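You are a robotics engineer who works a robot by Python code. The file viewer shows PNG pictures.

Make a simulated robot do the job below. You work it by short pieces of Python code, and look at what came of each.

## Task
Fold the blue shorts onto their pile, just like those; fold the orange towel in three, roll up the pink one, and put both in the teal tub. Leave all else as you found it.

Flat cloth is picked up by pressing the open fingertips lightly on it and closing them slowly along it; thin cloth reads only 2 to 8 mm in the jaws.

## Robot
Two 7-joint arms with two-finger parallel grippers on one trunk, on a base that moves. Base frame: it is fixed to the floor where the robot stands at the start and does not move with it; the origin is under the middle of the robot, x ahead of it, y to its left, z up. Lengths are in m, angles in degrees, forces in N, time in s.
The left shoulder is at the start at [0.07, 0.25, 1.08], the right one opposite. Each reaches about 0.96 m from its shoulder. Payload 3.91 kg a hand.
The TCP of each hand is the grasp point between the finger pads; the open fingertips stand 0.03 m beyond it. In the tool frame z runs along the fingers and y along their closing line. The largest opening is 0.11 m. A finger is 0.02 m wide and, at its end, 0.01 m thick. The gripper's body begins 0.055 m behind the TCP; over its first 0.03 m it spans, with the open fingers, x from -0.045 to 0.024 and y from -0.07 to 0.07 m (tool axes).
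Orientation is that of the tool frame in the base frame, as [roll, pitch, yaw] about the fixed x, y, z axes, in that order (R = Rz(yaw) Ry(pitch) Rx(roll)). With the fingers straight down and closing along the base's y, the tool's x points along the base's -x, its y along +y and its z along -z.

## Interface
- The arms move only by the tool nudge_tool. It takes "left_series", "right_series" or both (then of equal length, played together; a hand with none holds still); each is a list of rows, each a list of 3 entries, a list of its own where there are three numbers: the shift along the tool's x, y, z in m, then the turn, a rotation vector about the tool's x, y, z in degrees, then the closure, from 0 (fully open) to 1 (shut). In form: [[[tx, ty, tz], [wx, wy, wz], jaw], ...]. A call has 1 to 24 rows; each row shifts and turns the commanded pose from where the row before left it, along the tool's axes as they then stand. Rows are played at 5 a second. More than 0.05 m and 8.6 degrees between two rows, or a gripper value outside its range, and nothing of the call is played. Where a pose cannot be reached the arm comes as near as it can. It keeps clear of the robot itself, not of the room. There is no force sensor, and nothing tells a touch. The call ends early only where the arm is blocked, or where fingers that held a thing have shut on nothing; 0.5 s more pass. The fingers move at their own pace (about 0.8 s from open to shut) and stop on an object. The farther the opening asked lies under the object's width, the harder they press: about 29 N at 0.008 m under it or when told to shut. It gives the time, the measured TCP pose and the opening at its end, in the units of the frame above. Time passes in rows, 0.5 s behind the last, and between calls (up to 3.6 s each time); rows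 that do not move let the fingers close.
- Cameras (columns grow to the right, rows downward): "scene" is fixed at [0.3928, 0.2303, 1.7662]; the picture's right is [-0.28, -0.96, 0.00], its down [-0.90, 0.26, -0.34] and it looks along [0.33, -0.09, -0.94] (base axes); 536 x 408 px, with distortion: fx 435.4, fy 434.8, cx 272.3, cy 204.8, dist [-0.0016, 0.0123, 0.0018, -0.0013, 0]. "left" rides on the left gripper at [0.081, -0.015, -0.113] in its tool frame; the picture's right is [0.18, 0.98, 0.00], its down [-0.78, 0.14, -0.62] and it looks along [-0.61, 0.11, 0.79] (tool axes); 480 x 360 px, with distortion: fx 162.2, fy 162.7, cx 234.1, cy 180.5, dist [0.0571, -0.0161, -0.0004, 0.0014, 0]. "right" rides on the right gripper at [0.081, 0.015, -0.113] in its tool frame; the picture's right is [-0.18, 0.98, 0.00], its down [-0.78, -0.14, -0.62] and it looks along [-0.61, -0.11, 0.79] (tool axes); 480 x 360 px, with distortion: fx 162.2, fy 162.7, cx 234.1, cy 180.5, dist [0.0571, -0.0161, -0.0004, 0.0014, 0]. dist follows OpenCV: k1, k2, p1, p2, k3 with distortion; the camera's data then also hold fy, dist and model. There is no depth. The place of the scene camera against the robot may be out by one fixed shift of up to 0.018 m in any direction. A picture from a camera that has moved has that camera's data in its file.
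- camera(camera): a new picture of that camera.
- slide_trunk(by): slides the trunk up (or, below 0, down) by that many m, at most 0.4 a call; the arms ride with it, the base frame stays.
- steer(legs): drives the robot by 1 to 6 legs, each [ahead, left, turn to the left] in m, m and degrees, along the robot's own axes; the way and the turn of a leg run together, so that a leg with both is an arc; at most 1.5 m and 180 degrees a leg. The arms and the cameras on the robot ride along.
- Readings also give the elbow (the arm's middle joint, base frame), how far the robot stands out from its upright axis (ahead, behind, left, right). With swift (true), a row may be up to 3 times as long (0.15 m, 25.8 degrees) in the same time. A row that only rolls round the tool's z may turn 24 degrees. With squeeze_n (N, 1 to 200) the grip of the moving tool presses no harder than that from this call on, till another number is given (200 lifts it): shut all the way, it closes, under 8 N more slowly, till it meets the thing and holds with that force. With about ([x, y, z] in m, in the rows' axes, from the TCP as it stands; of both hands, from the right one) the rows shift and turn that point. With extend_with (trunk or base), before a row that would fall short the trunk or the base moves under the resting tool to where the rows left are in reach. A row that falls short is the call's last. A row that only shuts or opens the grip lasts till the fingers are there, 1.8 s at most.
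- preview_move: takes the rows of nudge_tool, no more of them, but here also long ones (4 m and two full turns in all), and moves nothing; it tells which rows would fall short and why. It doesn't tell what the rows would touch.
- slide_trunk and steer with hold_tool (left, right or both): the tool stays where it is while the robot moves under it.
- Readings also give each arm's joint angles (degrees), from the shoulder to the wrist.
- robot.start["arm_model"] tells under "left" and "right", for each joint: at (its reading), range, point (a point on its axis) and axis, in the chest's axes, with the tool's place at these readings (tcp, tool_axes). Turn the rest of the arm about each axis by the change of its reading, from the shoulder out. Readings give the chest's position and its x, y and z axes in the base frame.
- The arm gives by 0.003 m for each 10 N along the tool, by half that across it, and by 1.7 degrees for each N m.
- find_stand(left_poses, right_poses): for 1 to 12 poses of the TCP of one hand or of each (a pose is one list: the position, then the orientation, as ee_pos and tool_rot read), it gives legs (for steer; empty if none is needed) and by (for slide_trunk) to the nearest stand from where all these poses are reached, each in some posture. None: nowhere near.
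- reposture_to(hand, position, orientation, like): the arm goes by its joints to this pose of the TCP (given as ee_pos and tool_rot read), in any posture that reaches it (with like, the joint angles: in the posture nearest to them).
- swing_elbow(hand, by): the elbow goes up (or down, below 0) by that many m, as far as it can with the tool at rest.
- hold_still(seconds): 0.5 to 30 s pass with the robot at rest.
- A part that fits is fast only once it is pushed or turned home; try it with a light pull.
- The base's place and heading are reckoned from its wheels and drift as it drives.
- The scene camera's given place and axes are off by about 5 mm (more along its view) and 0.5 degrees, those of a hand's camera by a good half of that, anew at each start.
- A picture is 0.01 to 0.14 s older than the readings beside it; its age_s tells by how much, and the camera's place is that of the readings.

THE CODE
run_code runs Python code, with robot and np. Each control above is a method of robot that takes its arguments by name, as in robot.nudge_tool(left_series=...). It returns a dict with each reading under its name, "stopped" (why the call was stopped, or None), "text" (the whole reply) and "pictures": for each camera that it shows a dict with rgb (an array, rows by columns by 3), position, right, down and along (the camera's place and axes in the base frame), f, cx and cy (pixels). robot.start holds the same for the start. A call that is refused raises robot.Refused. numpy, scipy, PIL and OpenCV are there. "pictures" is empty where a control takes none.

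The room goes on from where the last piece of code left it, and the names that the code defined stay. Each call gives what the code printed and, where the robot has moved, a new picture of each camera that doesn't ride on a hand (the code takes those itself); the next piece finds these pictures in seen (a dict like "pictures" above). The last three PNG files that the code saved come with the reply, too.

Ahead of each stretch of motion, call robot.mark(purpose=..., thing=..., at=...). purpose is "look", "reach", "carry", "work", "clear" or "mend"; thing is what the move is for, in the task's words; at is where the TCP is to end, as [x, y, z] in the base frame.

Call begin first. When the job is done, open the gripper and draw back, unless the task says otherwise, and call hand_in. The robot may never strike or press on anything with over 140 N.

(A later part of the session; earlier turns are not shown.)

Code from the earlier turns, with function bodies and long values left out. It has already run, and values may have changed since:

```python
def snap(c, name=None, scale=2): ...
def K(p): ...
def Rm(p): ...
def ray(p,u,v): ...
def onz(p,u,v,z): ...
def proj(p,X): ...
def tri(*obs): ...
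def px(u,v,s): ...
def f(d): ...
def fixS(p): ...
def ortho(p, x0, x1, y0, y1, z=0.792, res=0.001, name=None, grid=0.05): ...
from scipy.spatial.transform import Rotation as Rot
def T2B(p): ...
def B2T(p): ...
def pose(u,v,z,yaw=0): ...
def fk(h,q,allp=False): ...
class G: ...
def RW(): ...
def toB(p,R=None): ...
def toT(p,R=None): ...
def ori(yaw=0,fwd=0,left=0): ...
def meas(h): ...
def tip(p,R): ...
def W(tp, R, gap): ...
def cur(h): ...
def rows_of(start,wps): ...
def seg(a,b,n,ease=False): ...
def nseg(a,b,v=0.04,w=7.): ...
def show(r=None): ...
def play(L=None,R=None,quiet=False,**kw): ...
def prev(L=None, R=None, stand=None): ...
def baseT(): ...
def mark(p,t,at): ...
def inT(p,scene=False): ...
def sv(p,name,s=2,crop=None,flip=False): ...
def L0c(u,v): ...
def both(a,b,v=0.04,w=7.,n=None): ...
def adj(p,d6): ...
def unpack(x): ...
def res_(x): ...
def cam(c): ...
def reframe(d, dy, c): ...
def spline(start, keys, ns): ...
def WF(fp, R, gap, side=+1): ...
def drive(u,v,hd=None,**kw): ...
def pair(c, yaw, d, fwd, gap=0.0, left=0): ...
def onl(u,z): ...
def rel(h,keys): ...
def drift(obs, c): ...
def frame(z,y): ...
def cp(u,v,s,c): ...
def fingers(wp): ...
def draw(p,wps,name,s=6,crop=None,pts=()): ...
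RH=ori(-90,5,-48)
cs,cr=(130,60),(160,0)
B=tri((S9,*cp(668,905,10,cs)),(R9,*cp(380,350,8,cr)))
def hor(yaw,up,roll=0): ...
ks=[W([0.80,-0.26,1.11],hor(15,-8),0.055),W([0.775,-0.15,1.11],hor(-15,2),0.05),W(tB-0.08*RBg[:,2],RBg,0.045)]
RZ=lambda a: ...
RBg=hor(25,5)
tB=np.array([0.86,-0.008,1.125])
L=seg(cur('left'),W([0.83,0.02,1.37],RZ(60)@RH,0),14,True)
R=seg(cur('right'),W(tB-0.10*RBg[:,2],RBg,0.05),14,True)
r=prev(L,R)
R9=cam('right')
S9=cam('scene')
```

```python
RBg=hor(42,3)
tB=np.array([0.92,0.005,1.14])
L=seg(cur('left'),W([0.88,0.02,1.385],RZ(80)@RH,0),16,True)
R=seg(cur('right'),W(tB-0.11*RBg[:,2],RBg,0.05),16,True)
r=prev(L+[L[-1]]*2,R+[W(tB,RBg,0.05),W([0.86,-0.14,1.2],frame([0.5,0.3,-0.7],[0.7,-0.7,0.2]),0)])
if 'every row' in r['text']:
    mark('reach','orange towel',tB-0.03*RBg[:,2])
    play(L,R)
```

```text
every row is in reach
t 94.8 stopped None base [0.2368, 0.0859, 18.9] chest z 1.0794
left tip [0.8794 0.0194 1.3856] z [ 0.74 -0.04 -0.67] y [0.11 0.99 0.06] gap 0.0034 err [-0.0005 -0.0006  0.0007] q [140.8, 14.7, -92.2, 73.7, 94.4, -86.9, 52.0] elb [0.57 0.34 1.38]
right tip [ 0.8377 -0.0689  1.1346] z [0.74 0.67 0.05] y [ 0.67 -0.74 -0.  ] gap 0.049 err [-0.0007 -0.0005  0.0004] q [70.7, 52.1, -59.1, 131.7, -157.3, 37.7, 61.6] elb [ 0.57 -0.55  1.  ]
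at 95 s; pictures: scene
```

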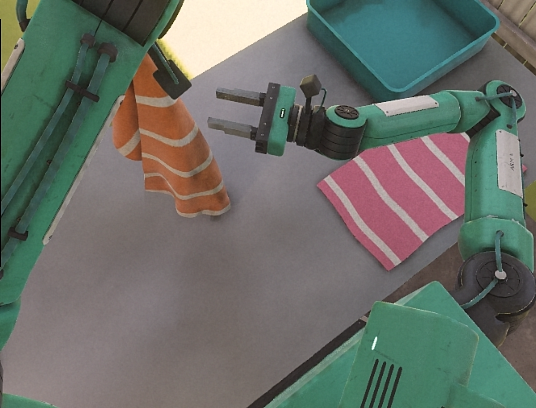

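```python
R9=cam('right');S9=cam('scene');L9=cam('left')
sv(R9,'a.png',5,(100,0,360,210));sv(S9,'b.png',7,(90,40,270,240));sv(L9,'c.png',3)
```

```text
at 98 s; pictures: a.png, b.png, c.png
```

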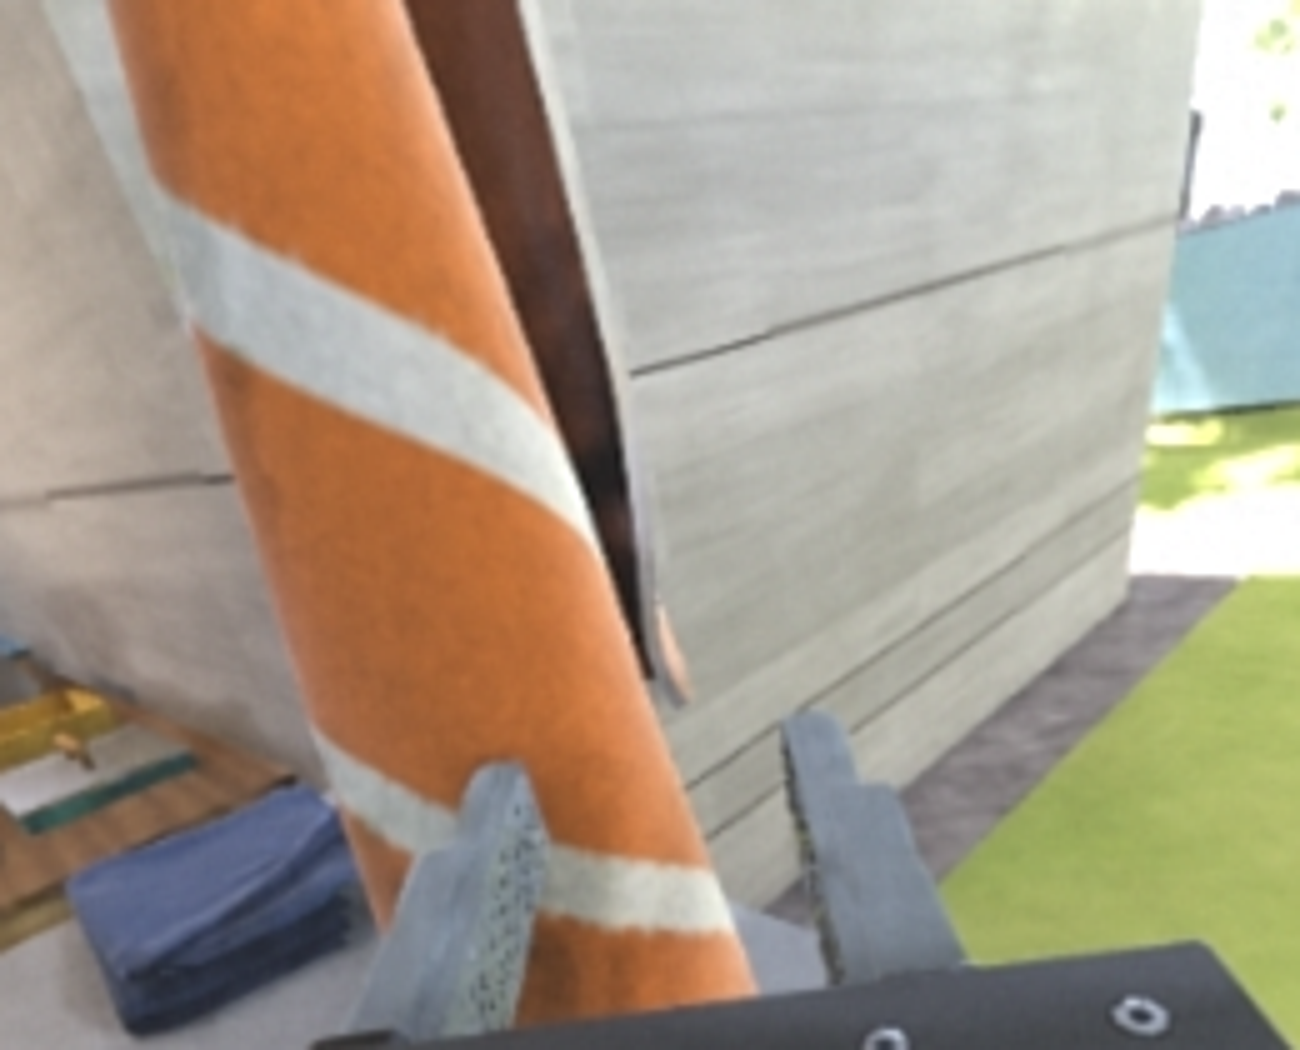

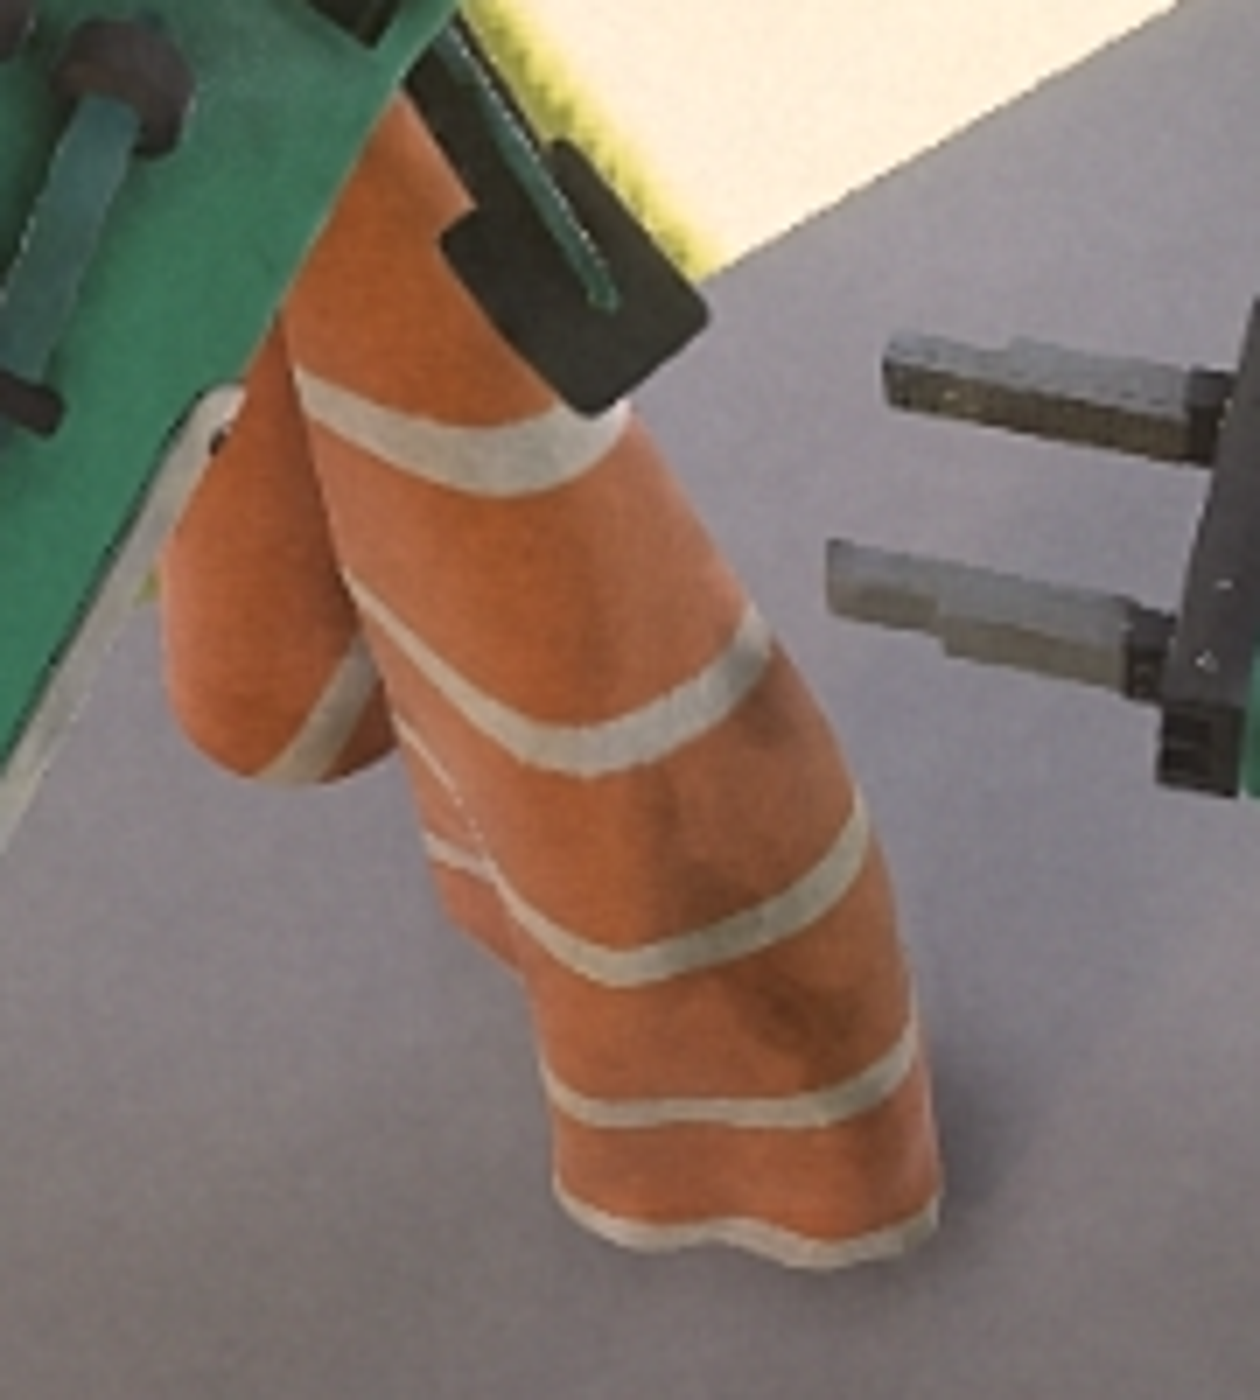

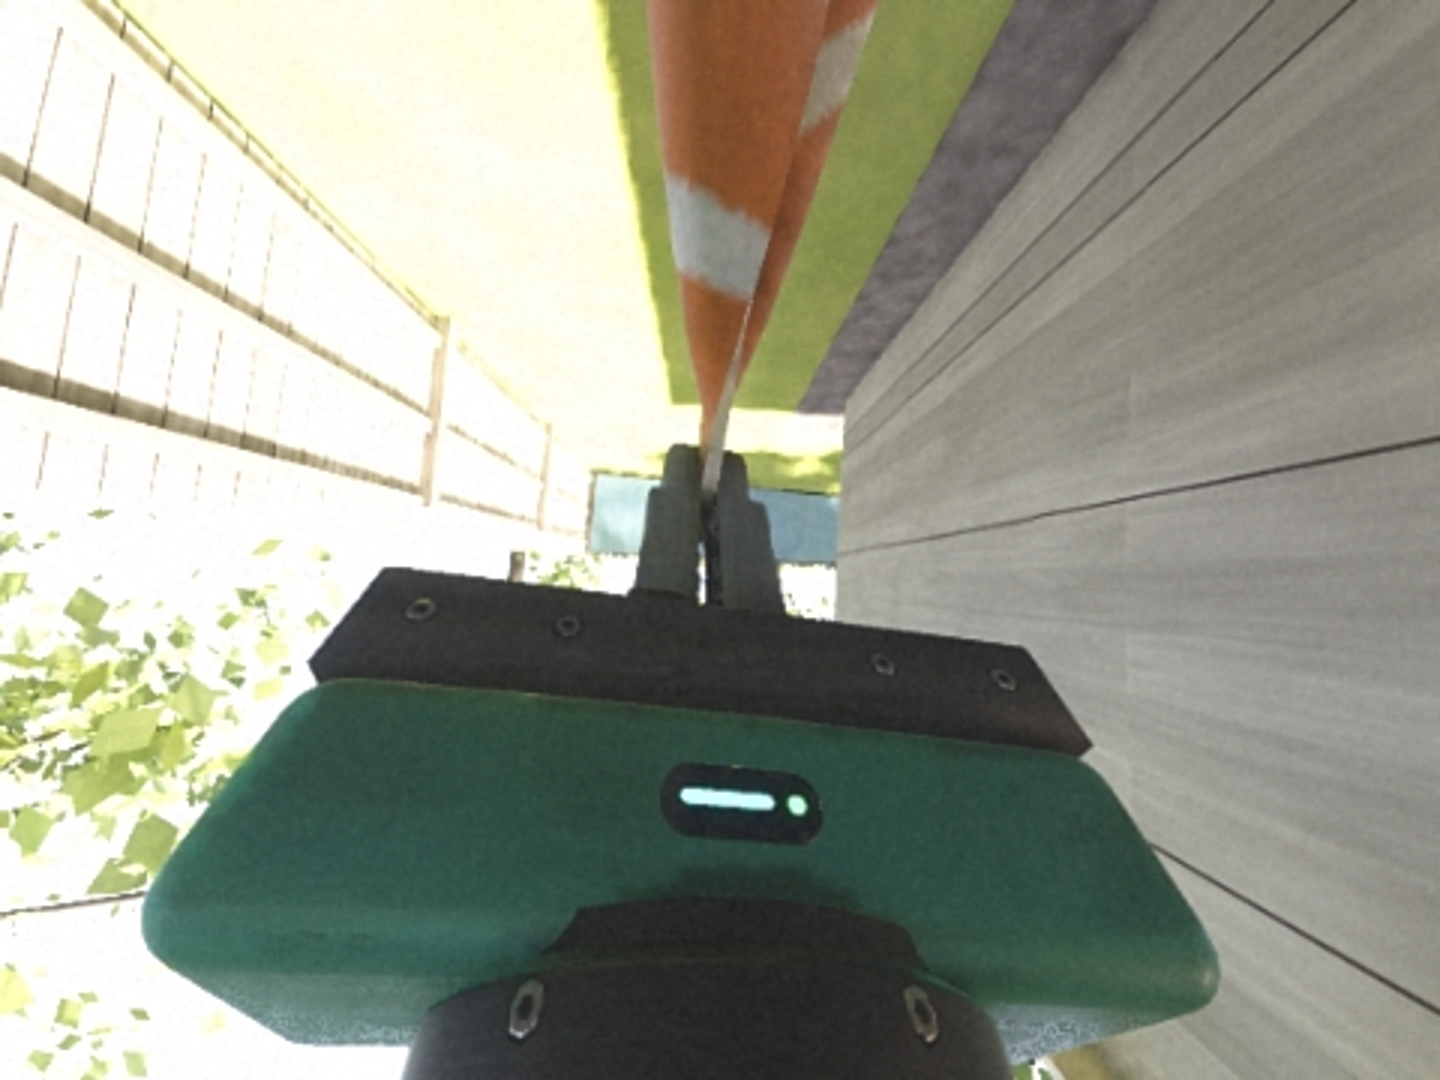

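```python
R9=cam('right');S9=cam('scene')
cs,cr=(90,40),(100,0)
A=tip(*meas('left'));A0=np.array([0.8295,0.0199,1.3708]);dAB=np.linalg.norm(A0-B[0]);print(dAB)
for z in (1.11,1.12,1.13,1.14):
    X=onz(R9,*cp(680,705,5,cr),z);print(z,X.round(3),np.linalg.norm(X-A).round(4),proj(S9,X))
print('s2 right',tri((S9,*cp(765,625,7,cs)),(R9,*cp(725,900,5,cr))),tri((S9,*cp(620,420,7,cs)),(R9,*cp(580,490,5,cr))))
print('s2 left',tri((S9,*cp(500,465,7,cs)),(R9,*cp(185,260,5,cr))),tri((S9,*cp(570,750,7,cs)),(R9,*cp(320,760,5,cr))))
print(R9['position'])
sv(R9,'a.png',5,(100,0,360,210))
```

```text
0.26606579078584125
1.11 [0.918 0.004 1.11 ] 0.2787 [[156.77979328 105.39590428]]
1.12 [ 0.9   -0.015  1.12 ] 0.2685 [[169.78786364 103.98332726]]
1.13 [ 0.882 -0.033  1.13 ] 0.2609 [[183.16529084 102.53131539]]
1.14 [ 0.863 -0.052  1.14 ] 0.2561 [[196.92842103 101.03834929]]
s2 right (array([ 0.86691687, -0.04130583,  1.07065622]), [0.0093, 0.0093]) (array([ 0.8645279 , -0.02410595,  1.17967592]), [0.0068, 0.0068])
s2 left (array([0.82535447, 0.01568265, 1.23273952]), [0.0005, 0.0005]) (array([0.81403247, 0.02958162, 1.13681217]), [0.0024, 0.0024])
[ 0.7391726  -0.17898986  1.20878745]
at 98 s; pictures: a.png
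```

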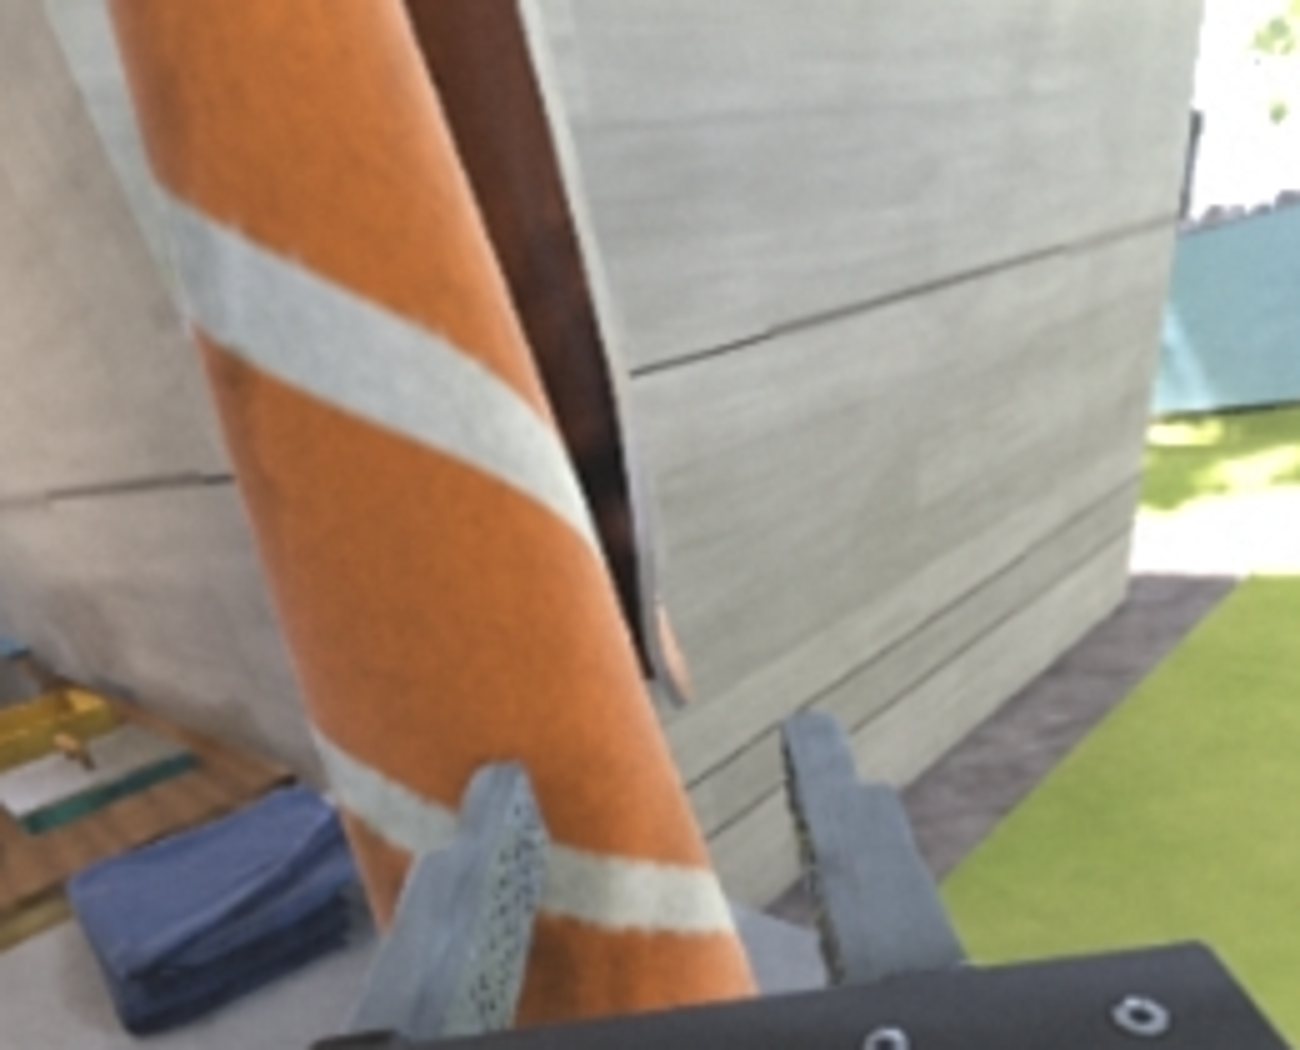

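```python
RBg=hor(58,3)
Bc=np.array([0.896,-0.019,1.122])
tB=Bc+0.028*RBg[:,2]+0.014*RBg[:,0]+0.007*RBg[:,1];print(tB)
play(None,seg(cur('right'),W(tB-0.058*RBg[:,2],RBg,0.04),5,True))
R10=cam('right');S10=cam('scene')
draw(R10,[W(tB,RBg,0.04)],'a.png',6,(130,0,350,210),[Bc]);sv(S10,'b.png',7,(90,40,270,240))
```

```text
[9.16365468e-01 3.82001958e-04 1.13744622e+00]
t 99.3 stopped None base [0.2368, 0.086, 18.9] chest z 1.0789
left tip [0.8793 0.0195 1.3855] z [ 0.74 -0.04 -0.67] y [0.11 0.99 0.06] gap 0.0034 err [-0.0006 -0.0004  0.0006] q [140.8, 14.7, -92.2, 73.7, 94.4, -86.9, 51.9] elb [0.57 0.34 1.38]
right tip [ 0.8852 -0.0482  1.1349] z [0.53 0.85 0.06] y [ 0.85 -0.53 -0.  ] gap 0.041 err [-0.0004  0.0005  0.0004] q [86.6, 52.6, -78.6, 115.5, -131.0, 7.3, 42.2] elb [ 0.58 -0.55  1.07]
at 100 s; pictures: scene, a.png, b.png
```

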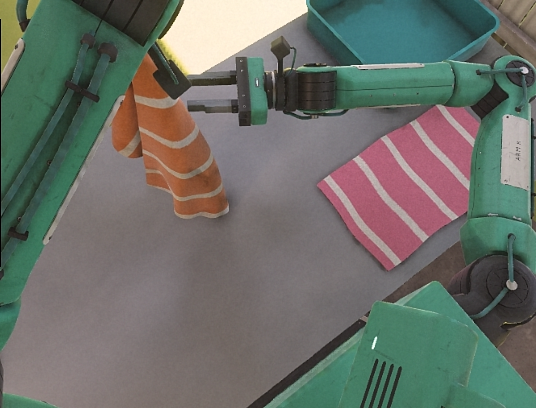

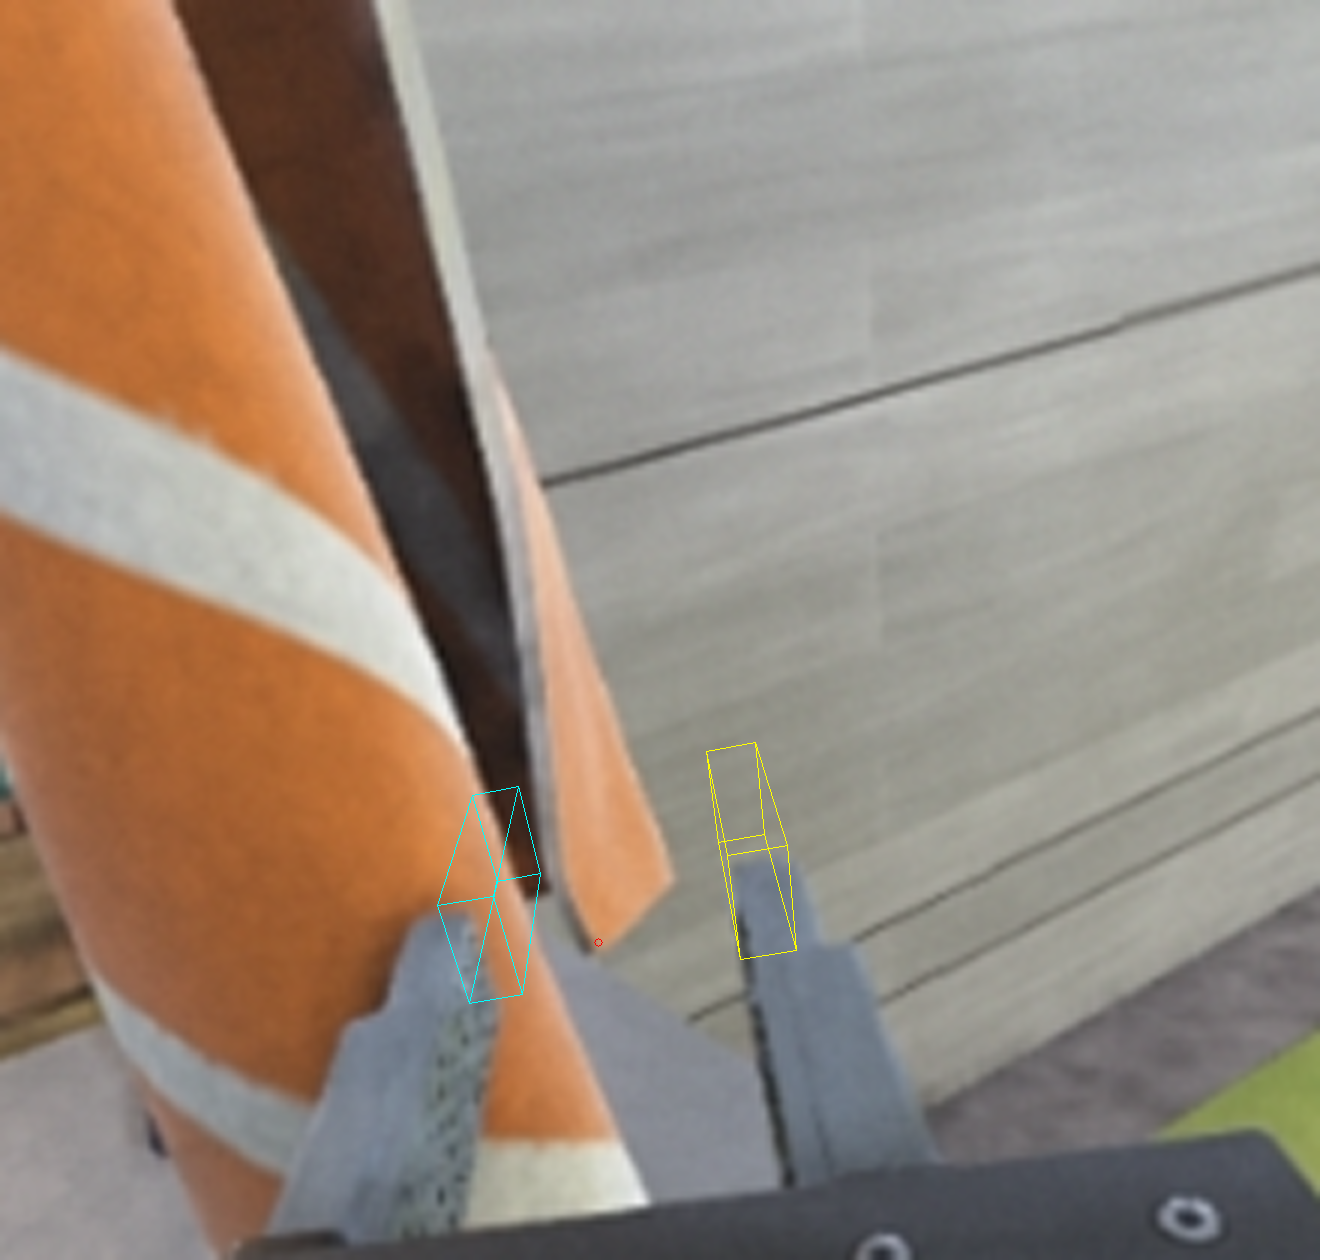

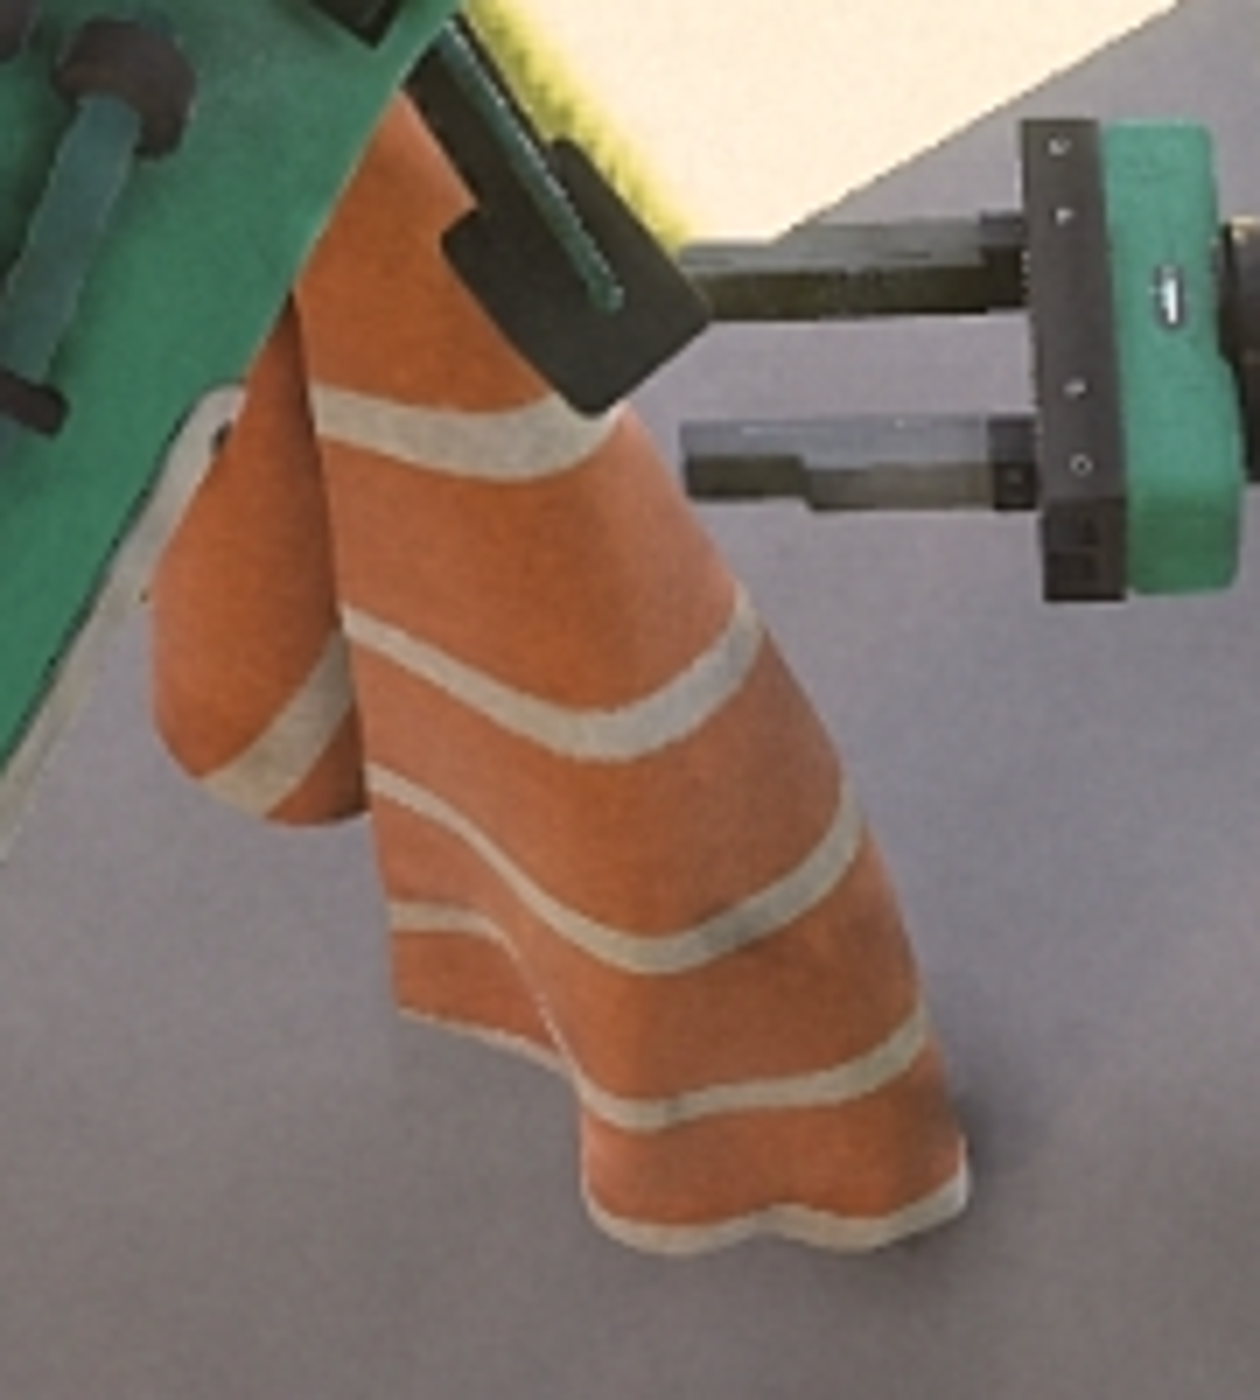

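```python
R2_=hor(68,3)
def atB(d,l,Q,gap):  # left finger's inner tip edge: d ahead of the corner, l to its right
    return WF(Bc+d*RBg[:,2]+l*RBg[:,1]+0.014*RBg[:,0],Q,gap,-1)
R=spline(cur('right'),[atB(-0.028,0.006,hor(62,3),0.045),atB(-0.010,0.002,R2_,0.05),atB(-0.005,-0.018,R2_,0.055)],[2,2,3])
play(None,R)
R10=cam('right');S10=cam('scene')
draw(R10,[],'a.png',6,(130,0,350,210),[Bc]);sv(S10,'b.png',7,(90,40,270,240))
```

```text
t 103.2 stopped None base [0.2368, 0.0859, 18.9] chest z 1.0787
left tip [0.8796 0.0202 1.3852] z [ 0.74 -0.04 -0.67] y [0.11 0.99 0.06] gap 0.0034 err [-0.0003  0.0002  0.0003] q [140.8, 14.7, -92.2, 73.7, 94.4, -86.9, 51.9] elb [0.57 0.34 1.38]
right tip [ 0.9026 -0.0245  1.1358] z [0.37 0.93 0.05] y [ 0.93 -0.37 -0.  ] gap 0.0562 err [-0.0006  0.0001  0.0001] q [110.2, 46.6, -109.2, 105.9, -125.0, -15.9, 46.5] elb [ 0.6  -0.52  1.17]
at 104 s; pictures: scene, a.png, b.png
```

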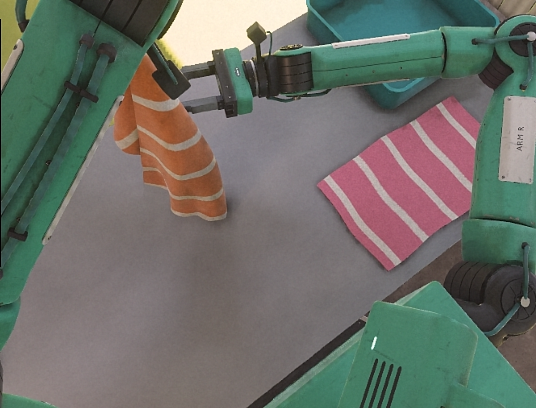

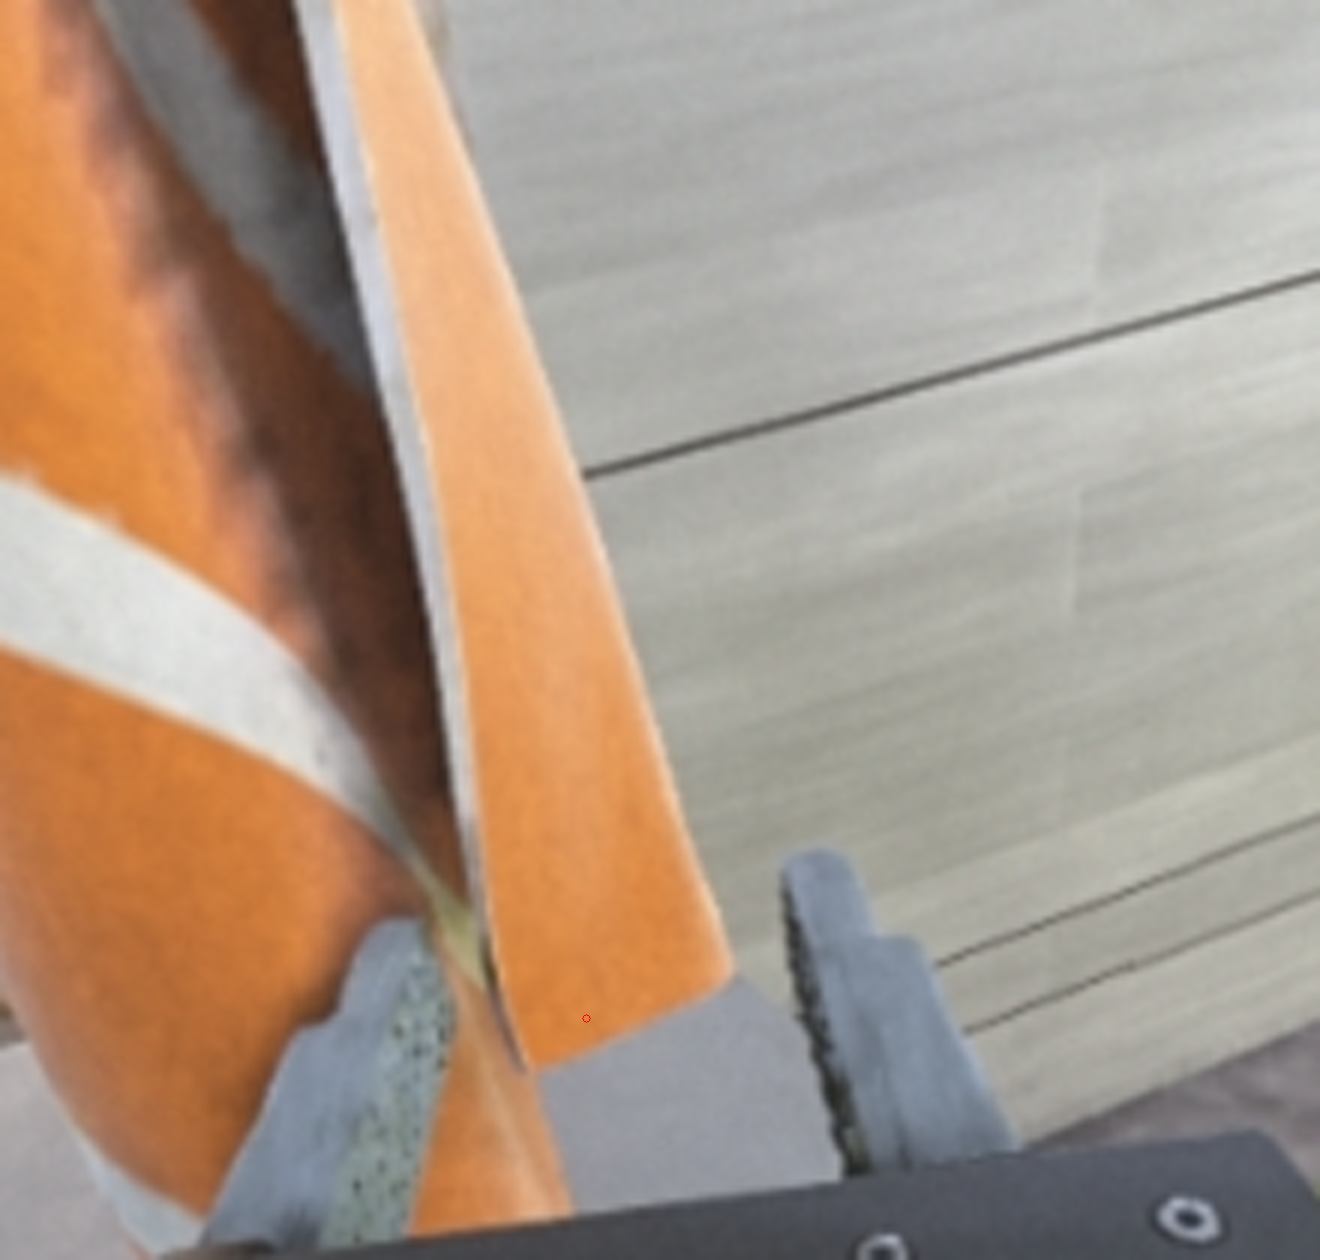

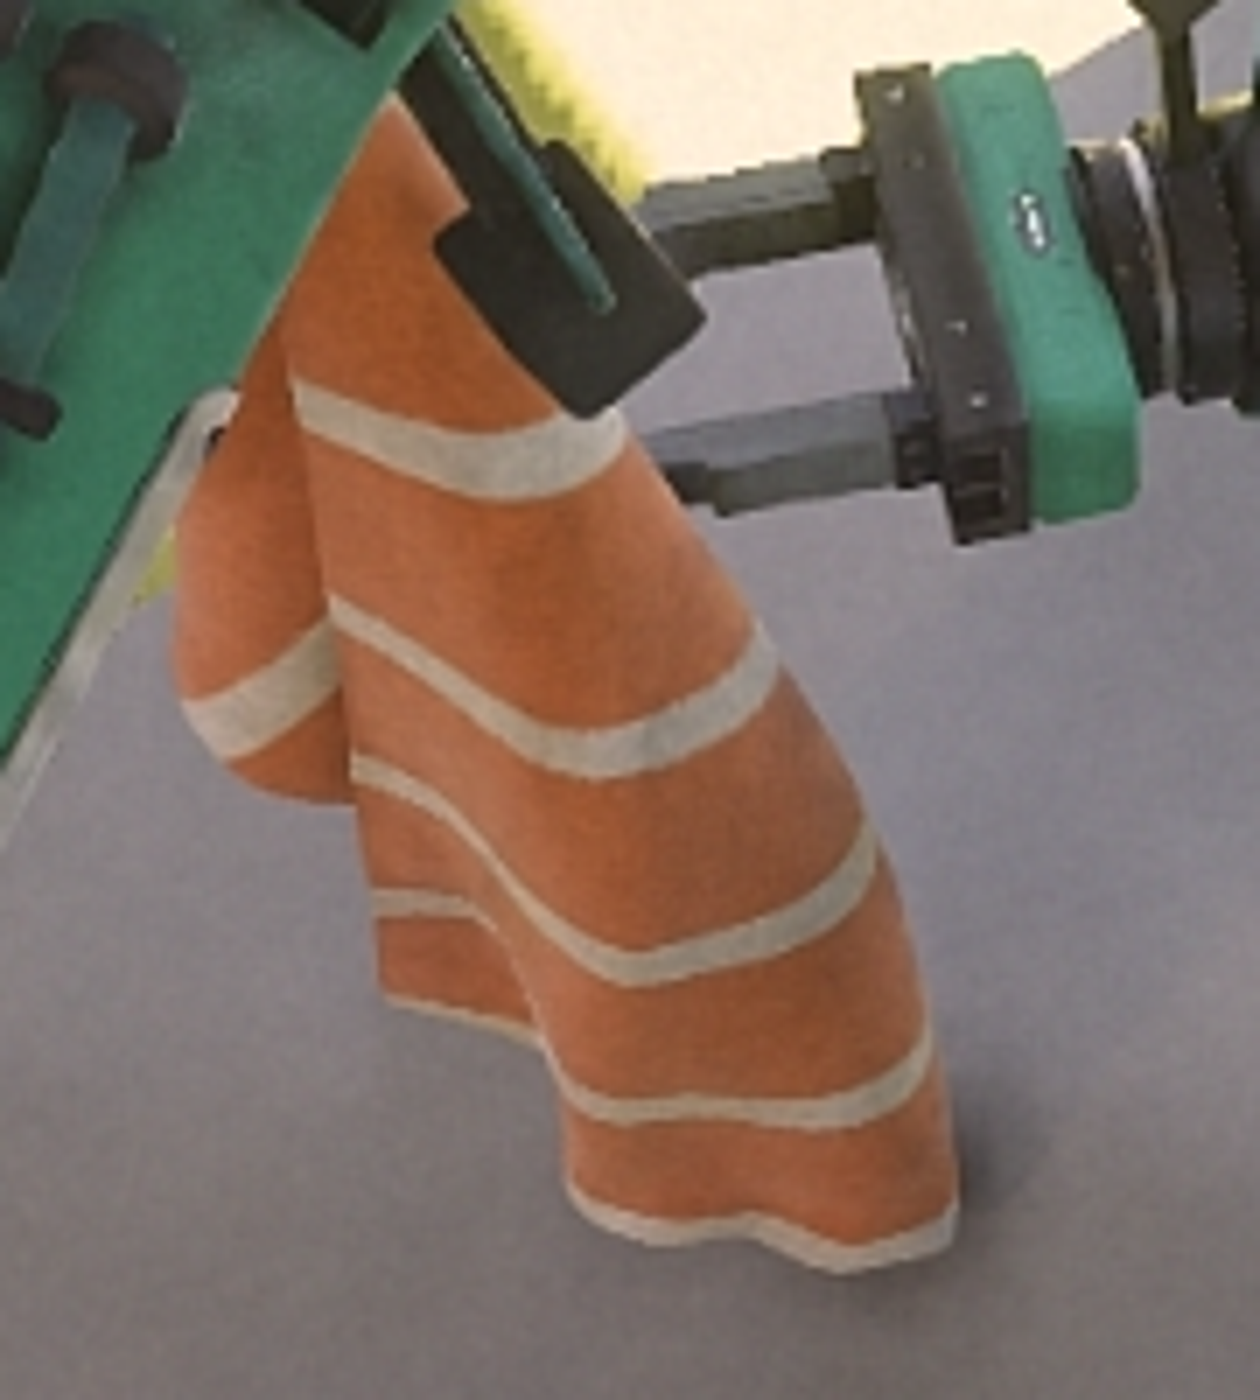

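```python
for z in (1.118,1.122,1.126):
    X=onz(R10,*cp(530,1072,6,(130,0)),z);print(X.round(3),np.linalg.norm(X-A).round(4),((X-Bc)@RBg).round(4))
R3_=hor(62,3)
R=spline(cur('right'),[atB(0.008,-0.012,hor(65,3),0.045),atB(0.020,-0.006,R3_,0.03),atB(0.021,0.002,R3_,0.0)],[2,2,3]);R+=[R[-1]]
play(None,R)
R10=cam('right');S10=cam('scene')
draw(R10,[],'a.png',6,(130,0,350,210))
```

```text
[ 0.883 -0.023  1.118] 0.271 [-0.0034 -0.0088 -0.0106]
[ 0.882 -0.03   1.122] 0.2681 [ 0.0009 -0.0062 -0.0163]
[ 0.881 -0.036  1.126] 0.2654 [ 0.0052 -0.0037 -0.0219]
t 107.2 stopped None base [0.2368, 0.0859, 18.9] chest z 1.0787
left tip [0.8795 0.0201 1.3853] z [ 0.74 -0.04 -0.67] y [0.11 0.99 0.06] gap 0.0034 err [-0.0004  0.0001  0.0004] q [140.8, 14.7, -92.2, 73.7, 94.4, -86.9, 51.9] elb [0.57 0.34 1.38]
right tip [ 0.9073 -0.0028  1.1379] z [0.47 0.88 0.05] y [ 0.88 -0.47 -0.  ] gap 0.0027 err [-0.001   0.0001  0.0008] q [93.4, 45.5, -86.7, 108.3, -119.4, 1.8, 33.2] elb [ 0.62 -0.52  1.1 ]
at 108 s; pictures: scene, a.png
```

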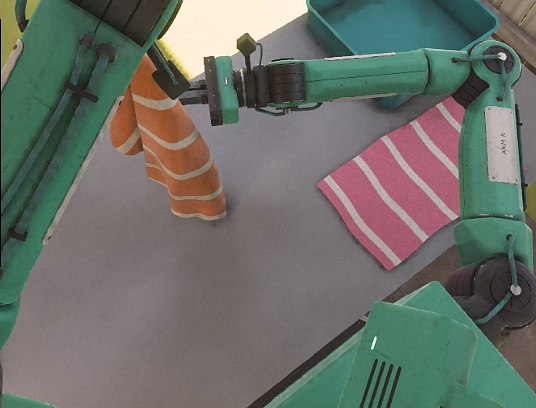

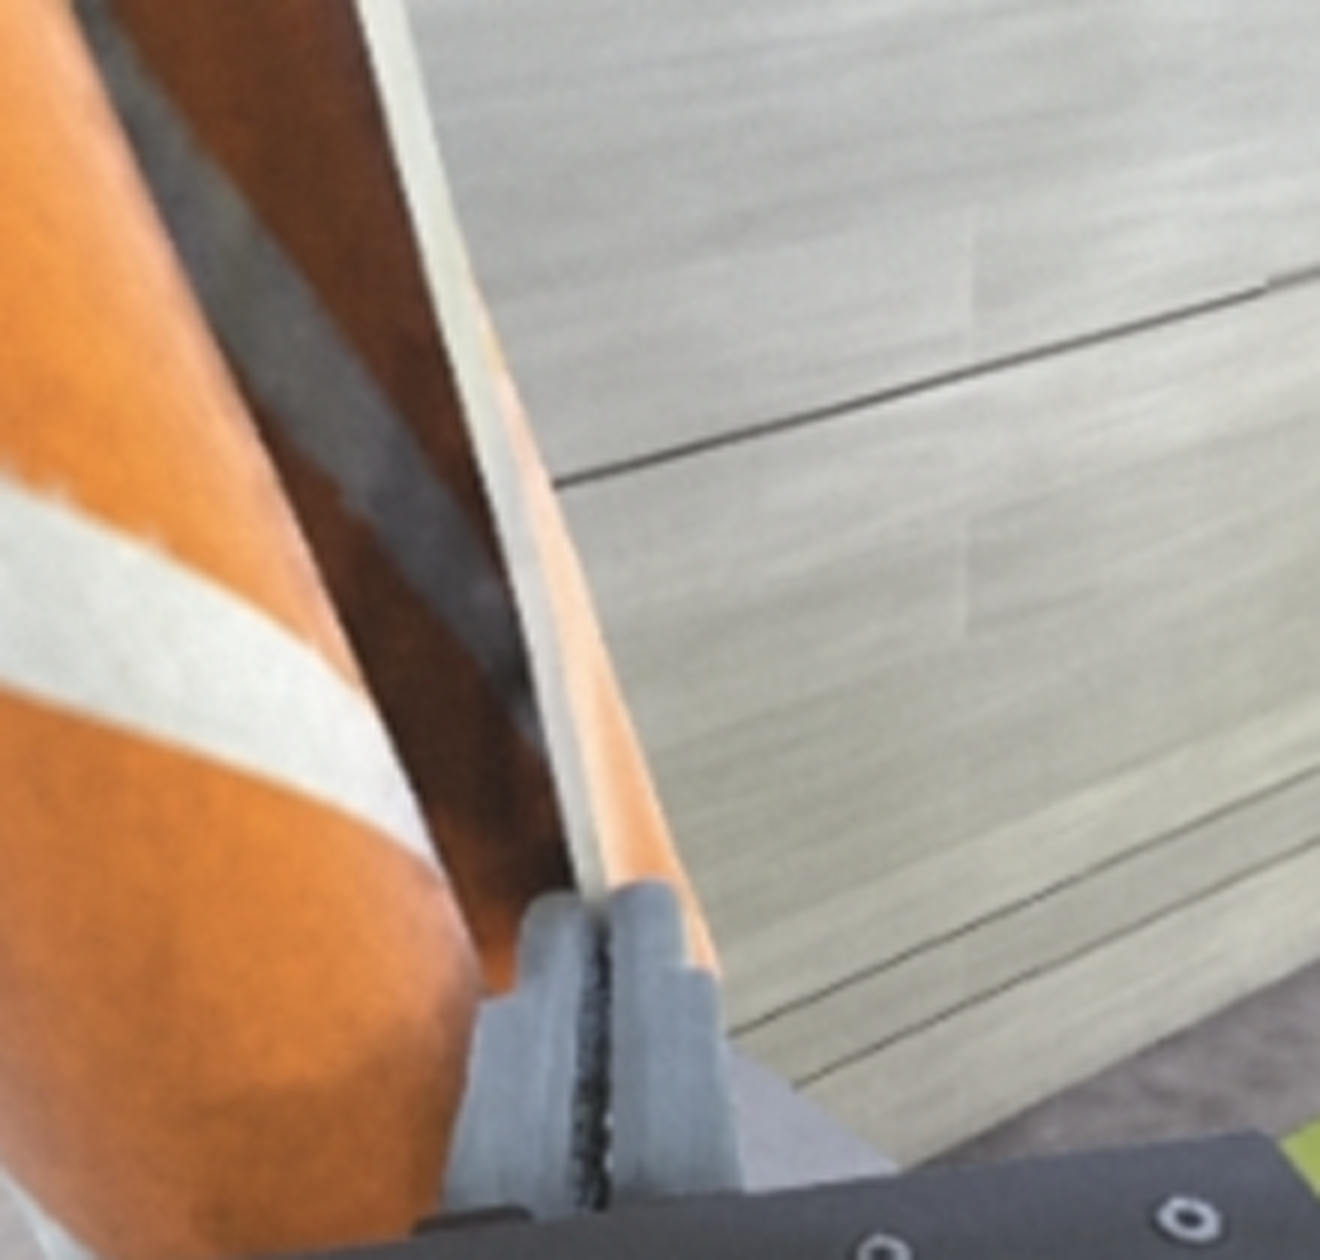

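```python
mark('mend','orange towel',tip(*cur('right')[:2])-0.03*R3_[:,2])
t0=tip(*cur('right')[:2]);R4_=hor(56,3)
R=seg(cur('right'),W(t0+0.012*R3_[:,1],R4_,0),2)
R+=seg(R[-1],W(t0+0.014*R3_[:,1],R4_,0.018),2)
R+=seg(R[-1],W(t0+0.014*R3_[:,1]+0.006*R4_[:,2],R4_,0.018),2)
play(None,R)
R10=cam('right')
draw(R10,[],'a.png',6,(130,0,350,210))
```

```text
t 109.7 stopped None base [0.2368, 0.0859, 18.9] chest z 1.0787
left tip [0.8796 0.0202 1.3852] z [ 0.74 -0.05 -0.67] y [0.11 0.99 0.06] gap 0.0034 err [-0.0003  0.0003  0.0003] q [140.8, 14.7, -92.2, 73.7, 94.4, -86.9, 51.9] elb [0.57 0.34 1.38]
right tip [ 0.9233 -0.005   1.138 ] z [0.56 0.83 0.05] y [ 0.83 -0.56  0.  ] gap 0.0179 err [-0.0008 -0.0005  0.0007] q [79.9, 42.5, -69.4, 109.0, -129.1, 15.2, 34.7] elb [ 0.63 -0.5   1.03]
at 110 s; pictures: scene, a.png
```

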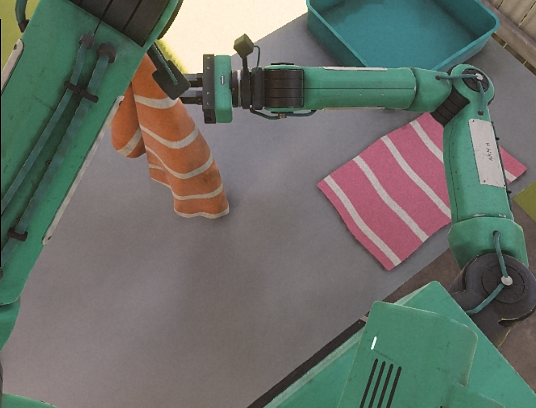

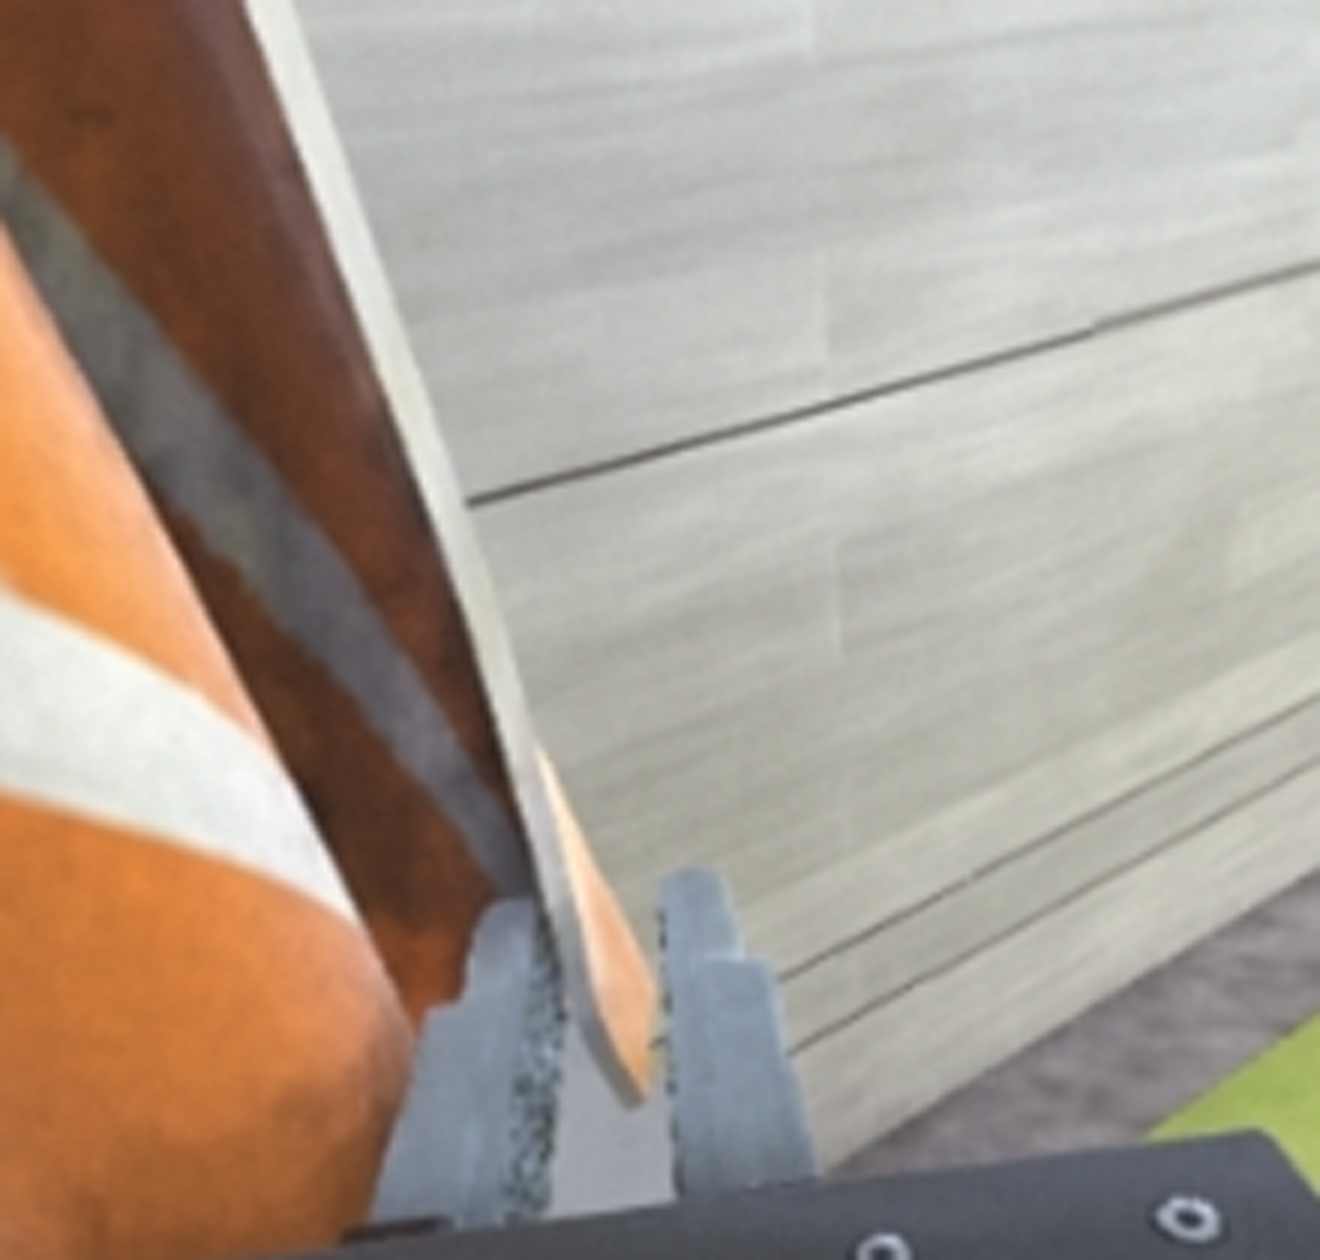

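```python
p,Q,j=cur('right');t1=tip(p,Q)
for z in (1.116,1.12,1.124):
    X=onz(R10,*cp(635,1105,6,(130,0)),z);print(X.round(3),np.linalg.norm(X-A).round(4),((X-t1)@Q).round(4))
R=seg(cur('right'),W(t1+0.014*Q[:,2]-0.005*Q[:,1]-[0,0,0.002],Q,0.018),1)
R+=[W(t1+0.016*Q[:,2]-0.005*Q[:,1]-[0,0,0.002],Q,0.0)];R+=[R[-1]]
play(None,R)
R10=cam('right')
draw(R10,[],'a.png',6,(130,0,350,210))
```

```text
[ 0.915 -0.017  1.116] 0.2743 [-0.0206 -0.0009 -0.0164]
[ 0.912 -0.022  1.12 ] 0.2707 [-0.0163 -0.0002 -0.0217]
[ 0.91  -0.027  1.124] 0.2673 [-0.012   0.0005 -0.0271]
t 111.4 stopped None base [0.2368, 0.0859, 18.9] chest z 1.0787
left tip [0.8793 0.02   1.3853] z [ 0.74 -0.04 -0.67] y [0.11 0.99 0.06] gap 0.0034 err [-0.0006  0.0001  0.0004] q [140.8, 14.7, -92.2, 73.8, 94.4, -86.9, 51.9] elb [0.57 0.34 1.38]
right tip [0.9281 0.0112 1.1368] z [0.56 0.83 0.05] y [ 0.83 -0.56  0.  ] gap 0.003 err [-0.0008 -0.0004  0.0006] q [78.8, 39.7, -68.1, 107.6, -130.7, 16.7, 34.8] elb [ 0.64 -0.49  1.02]
at 112 s; pictures: scene, a.png
```

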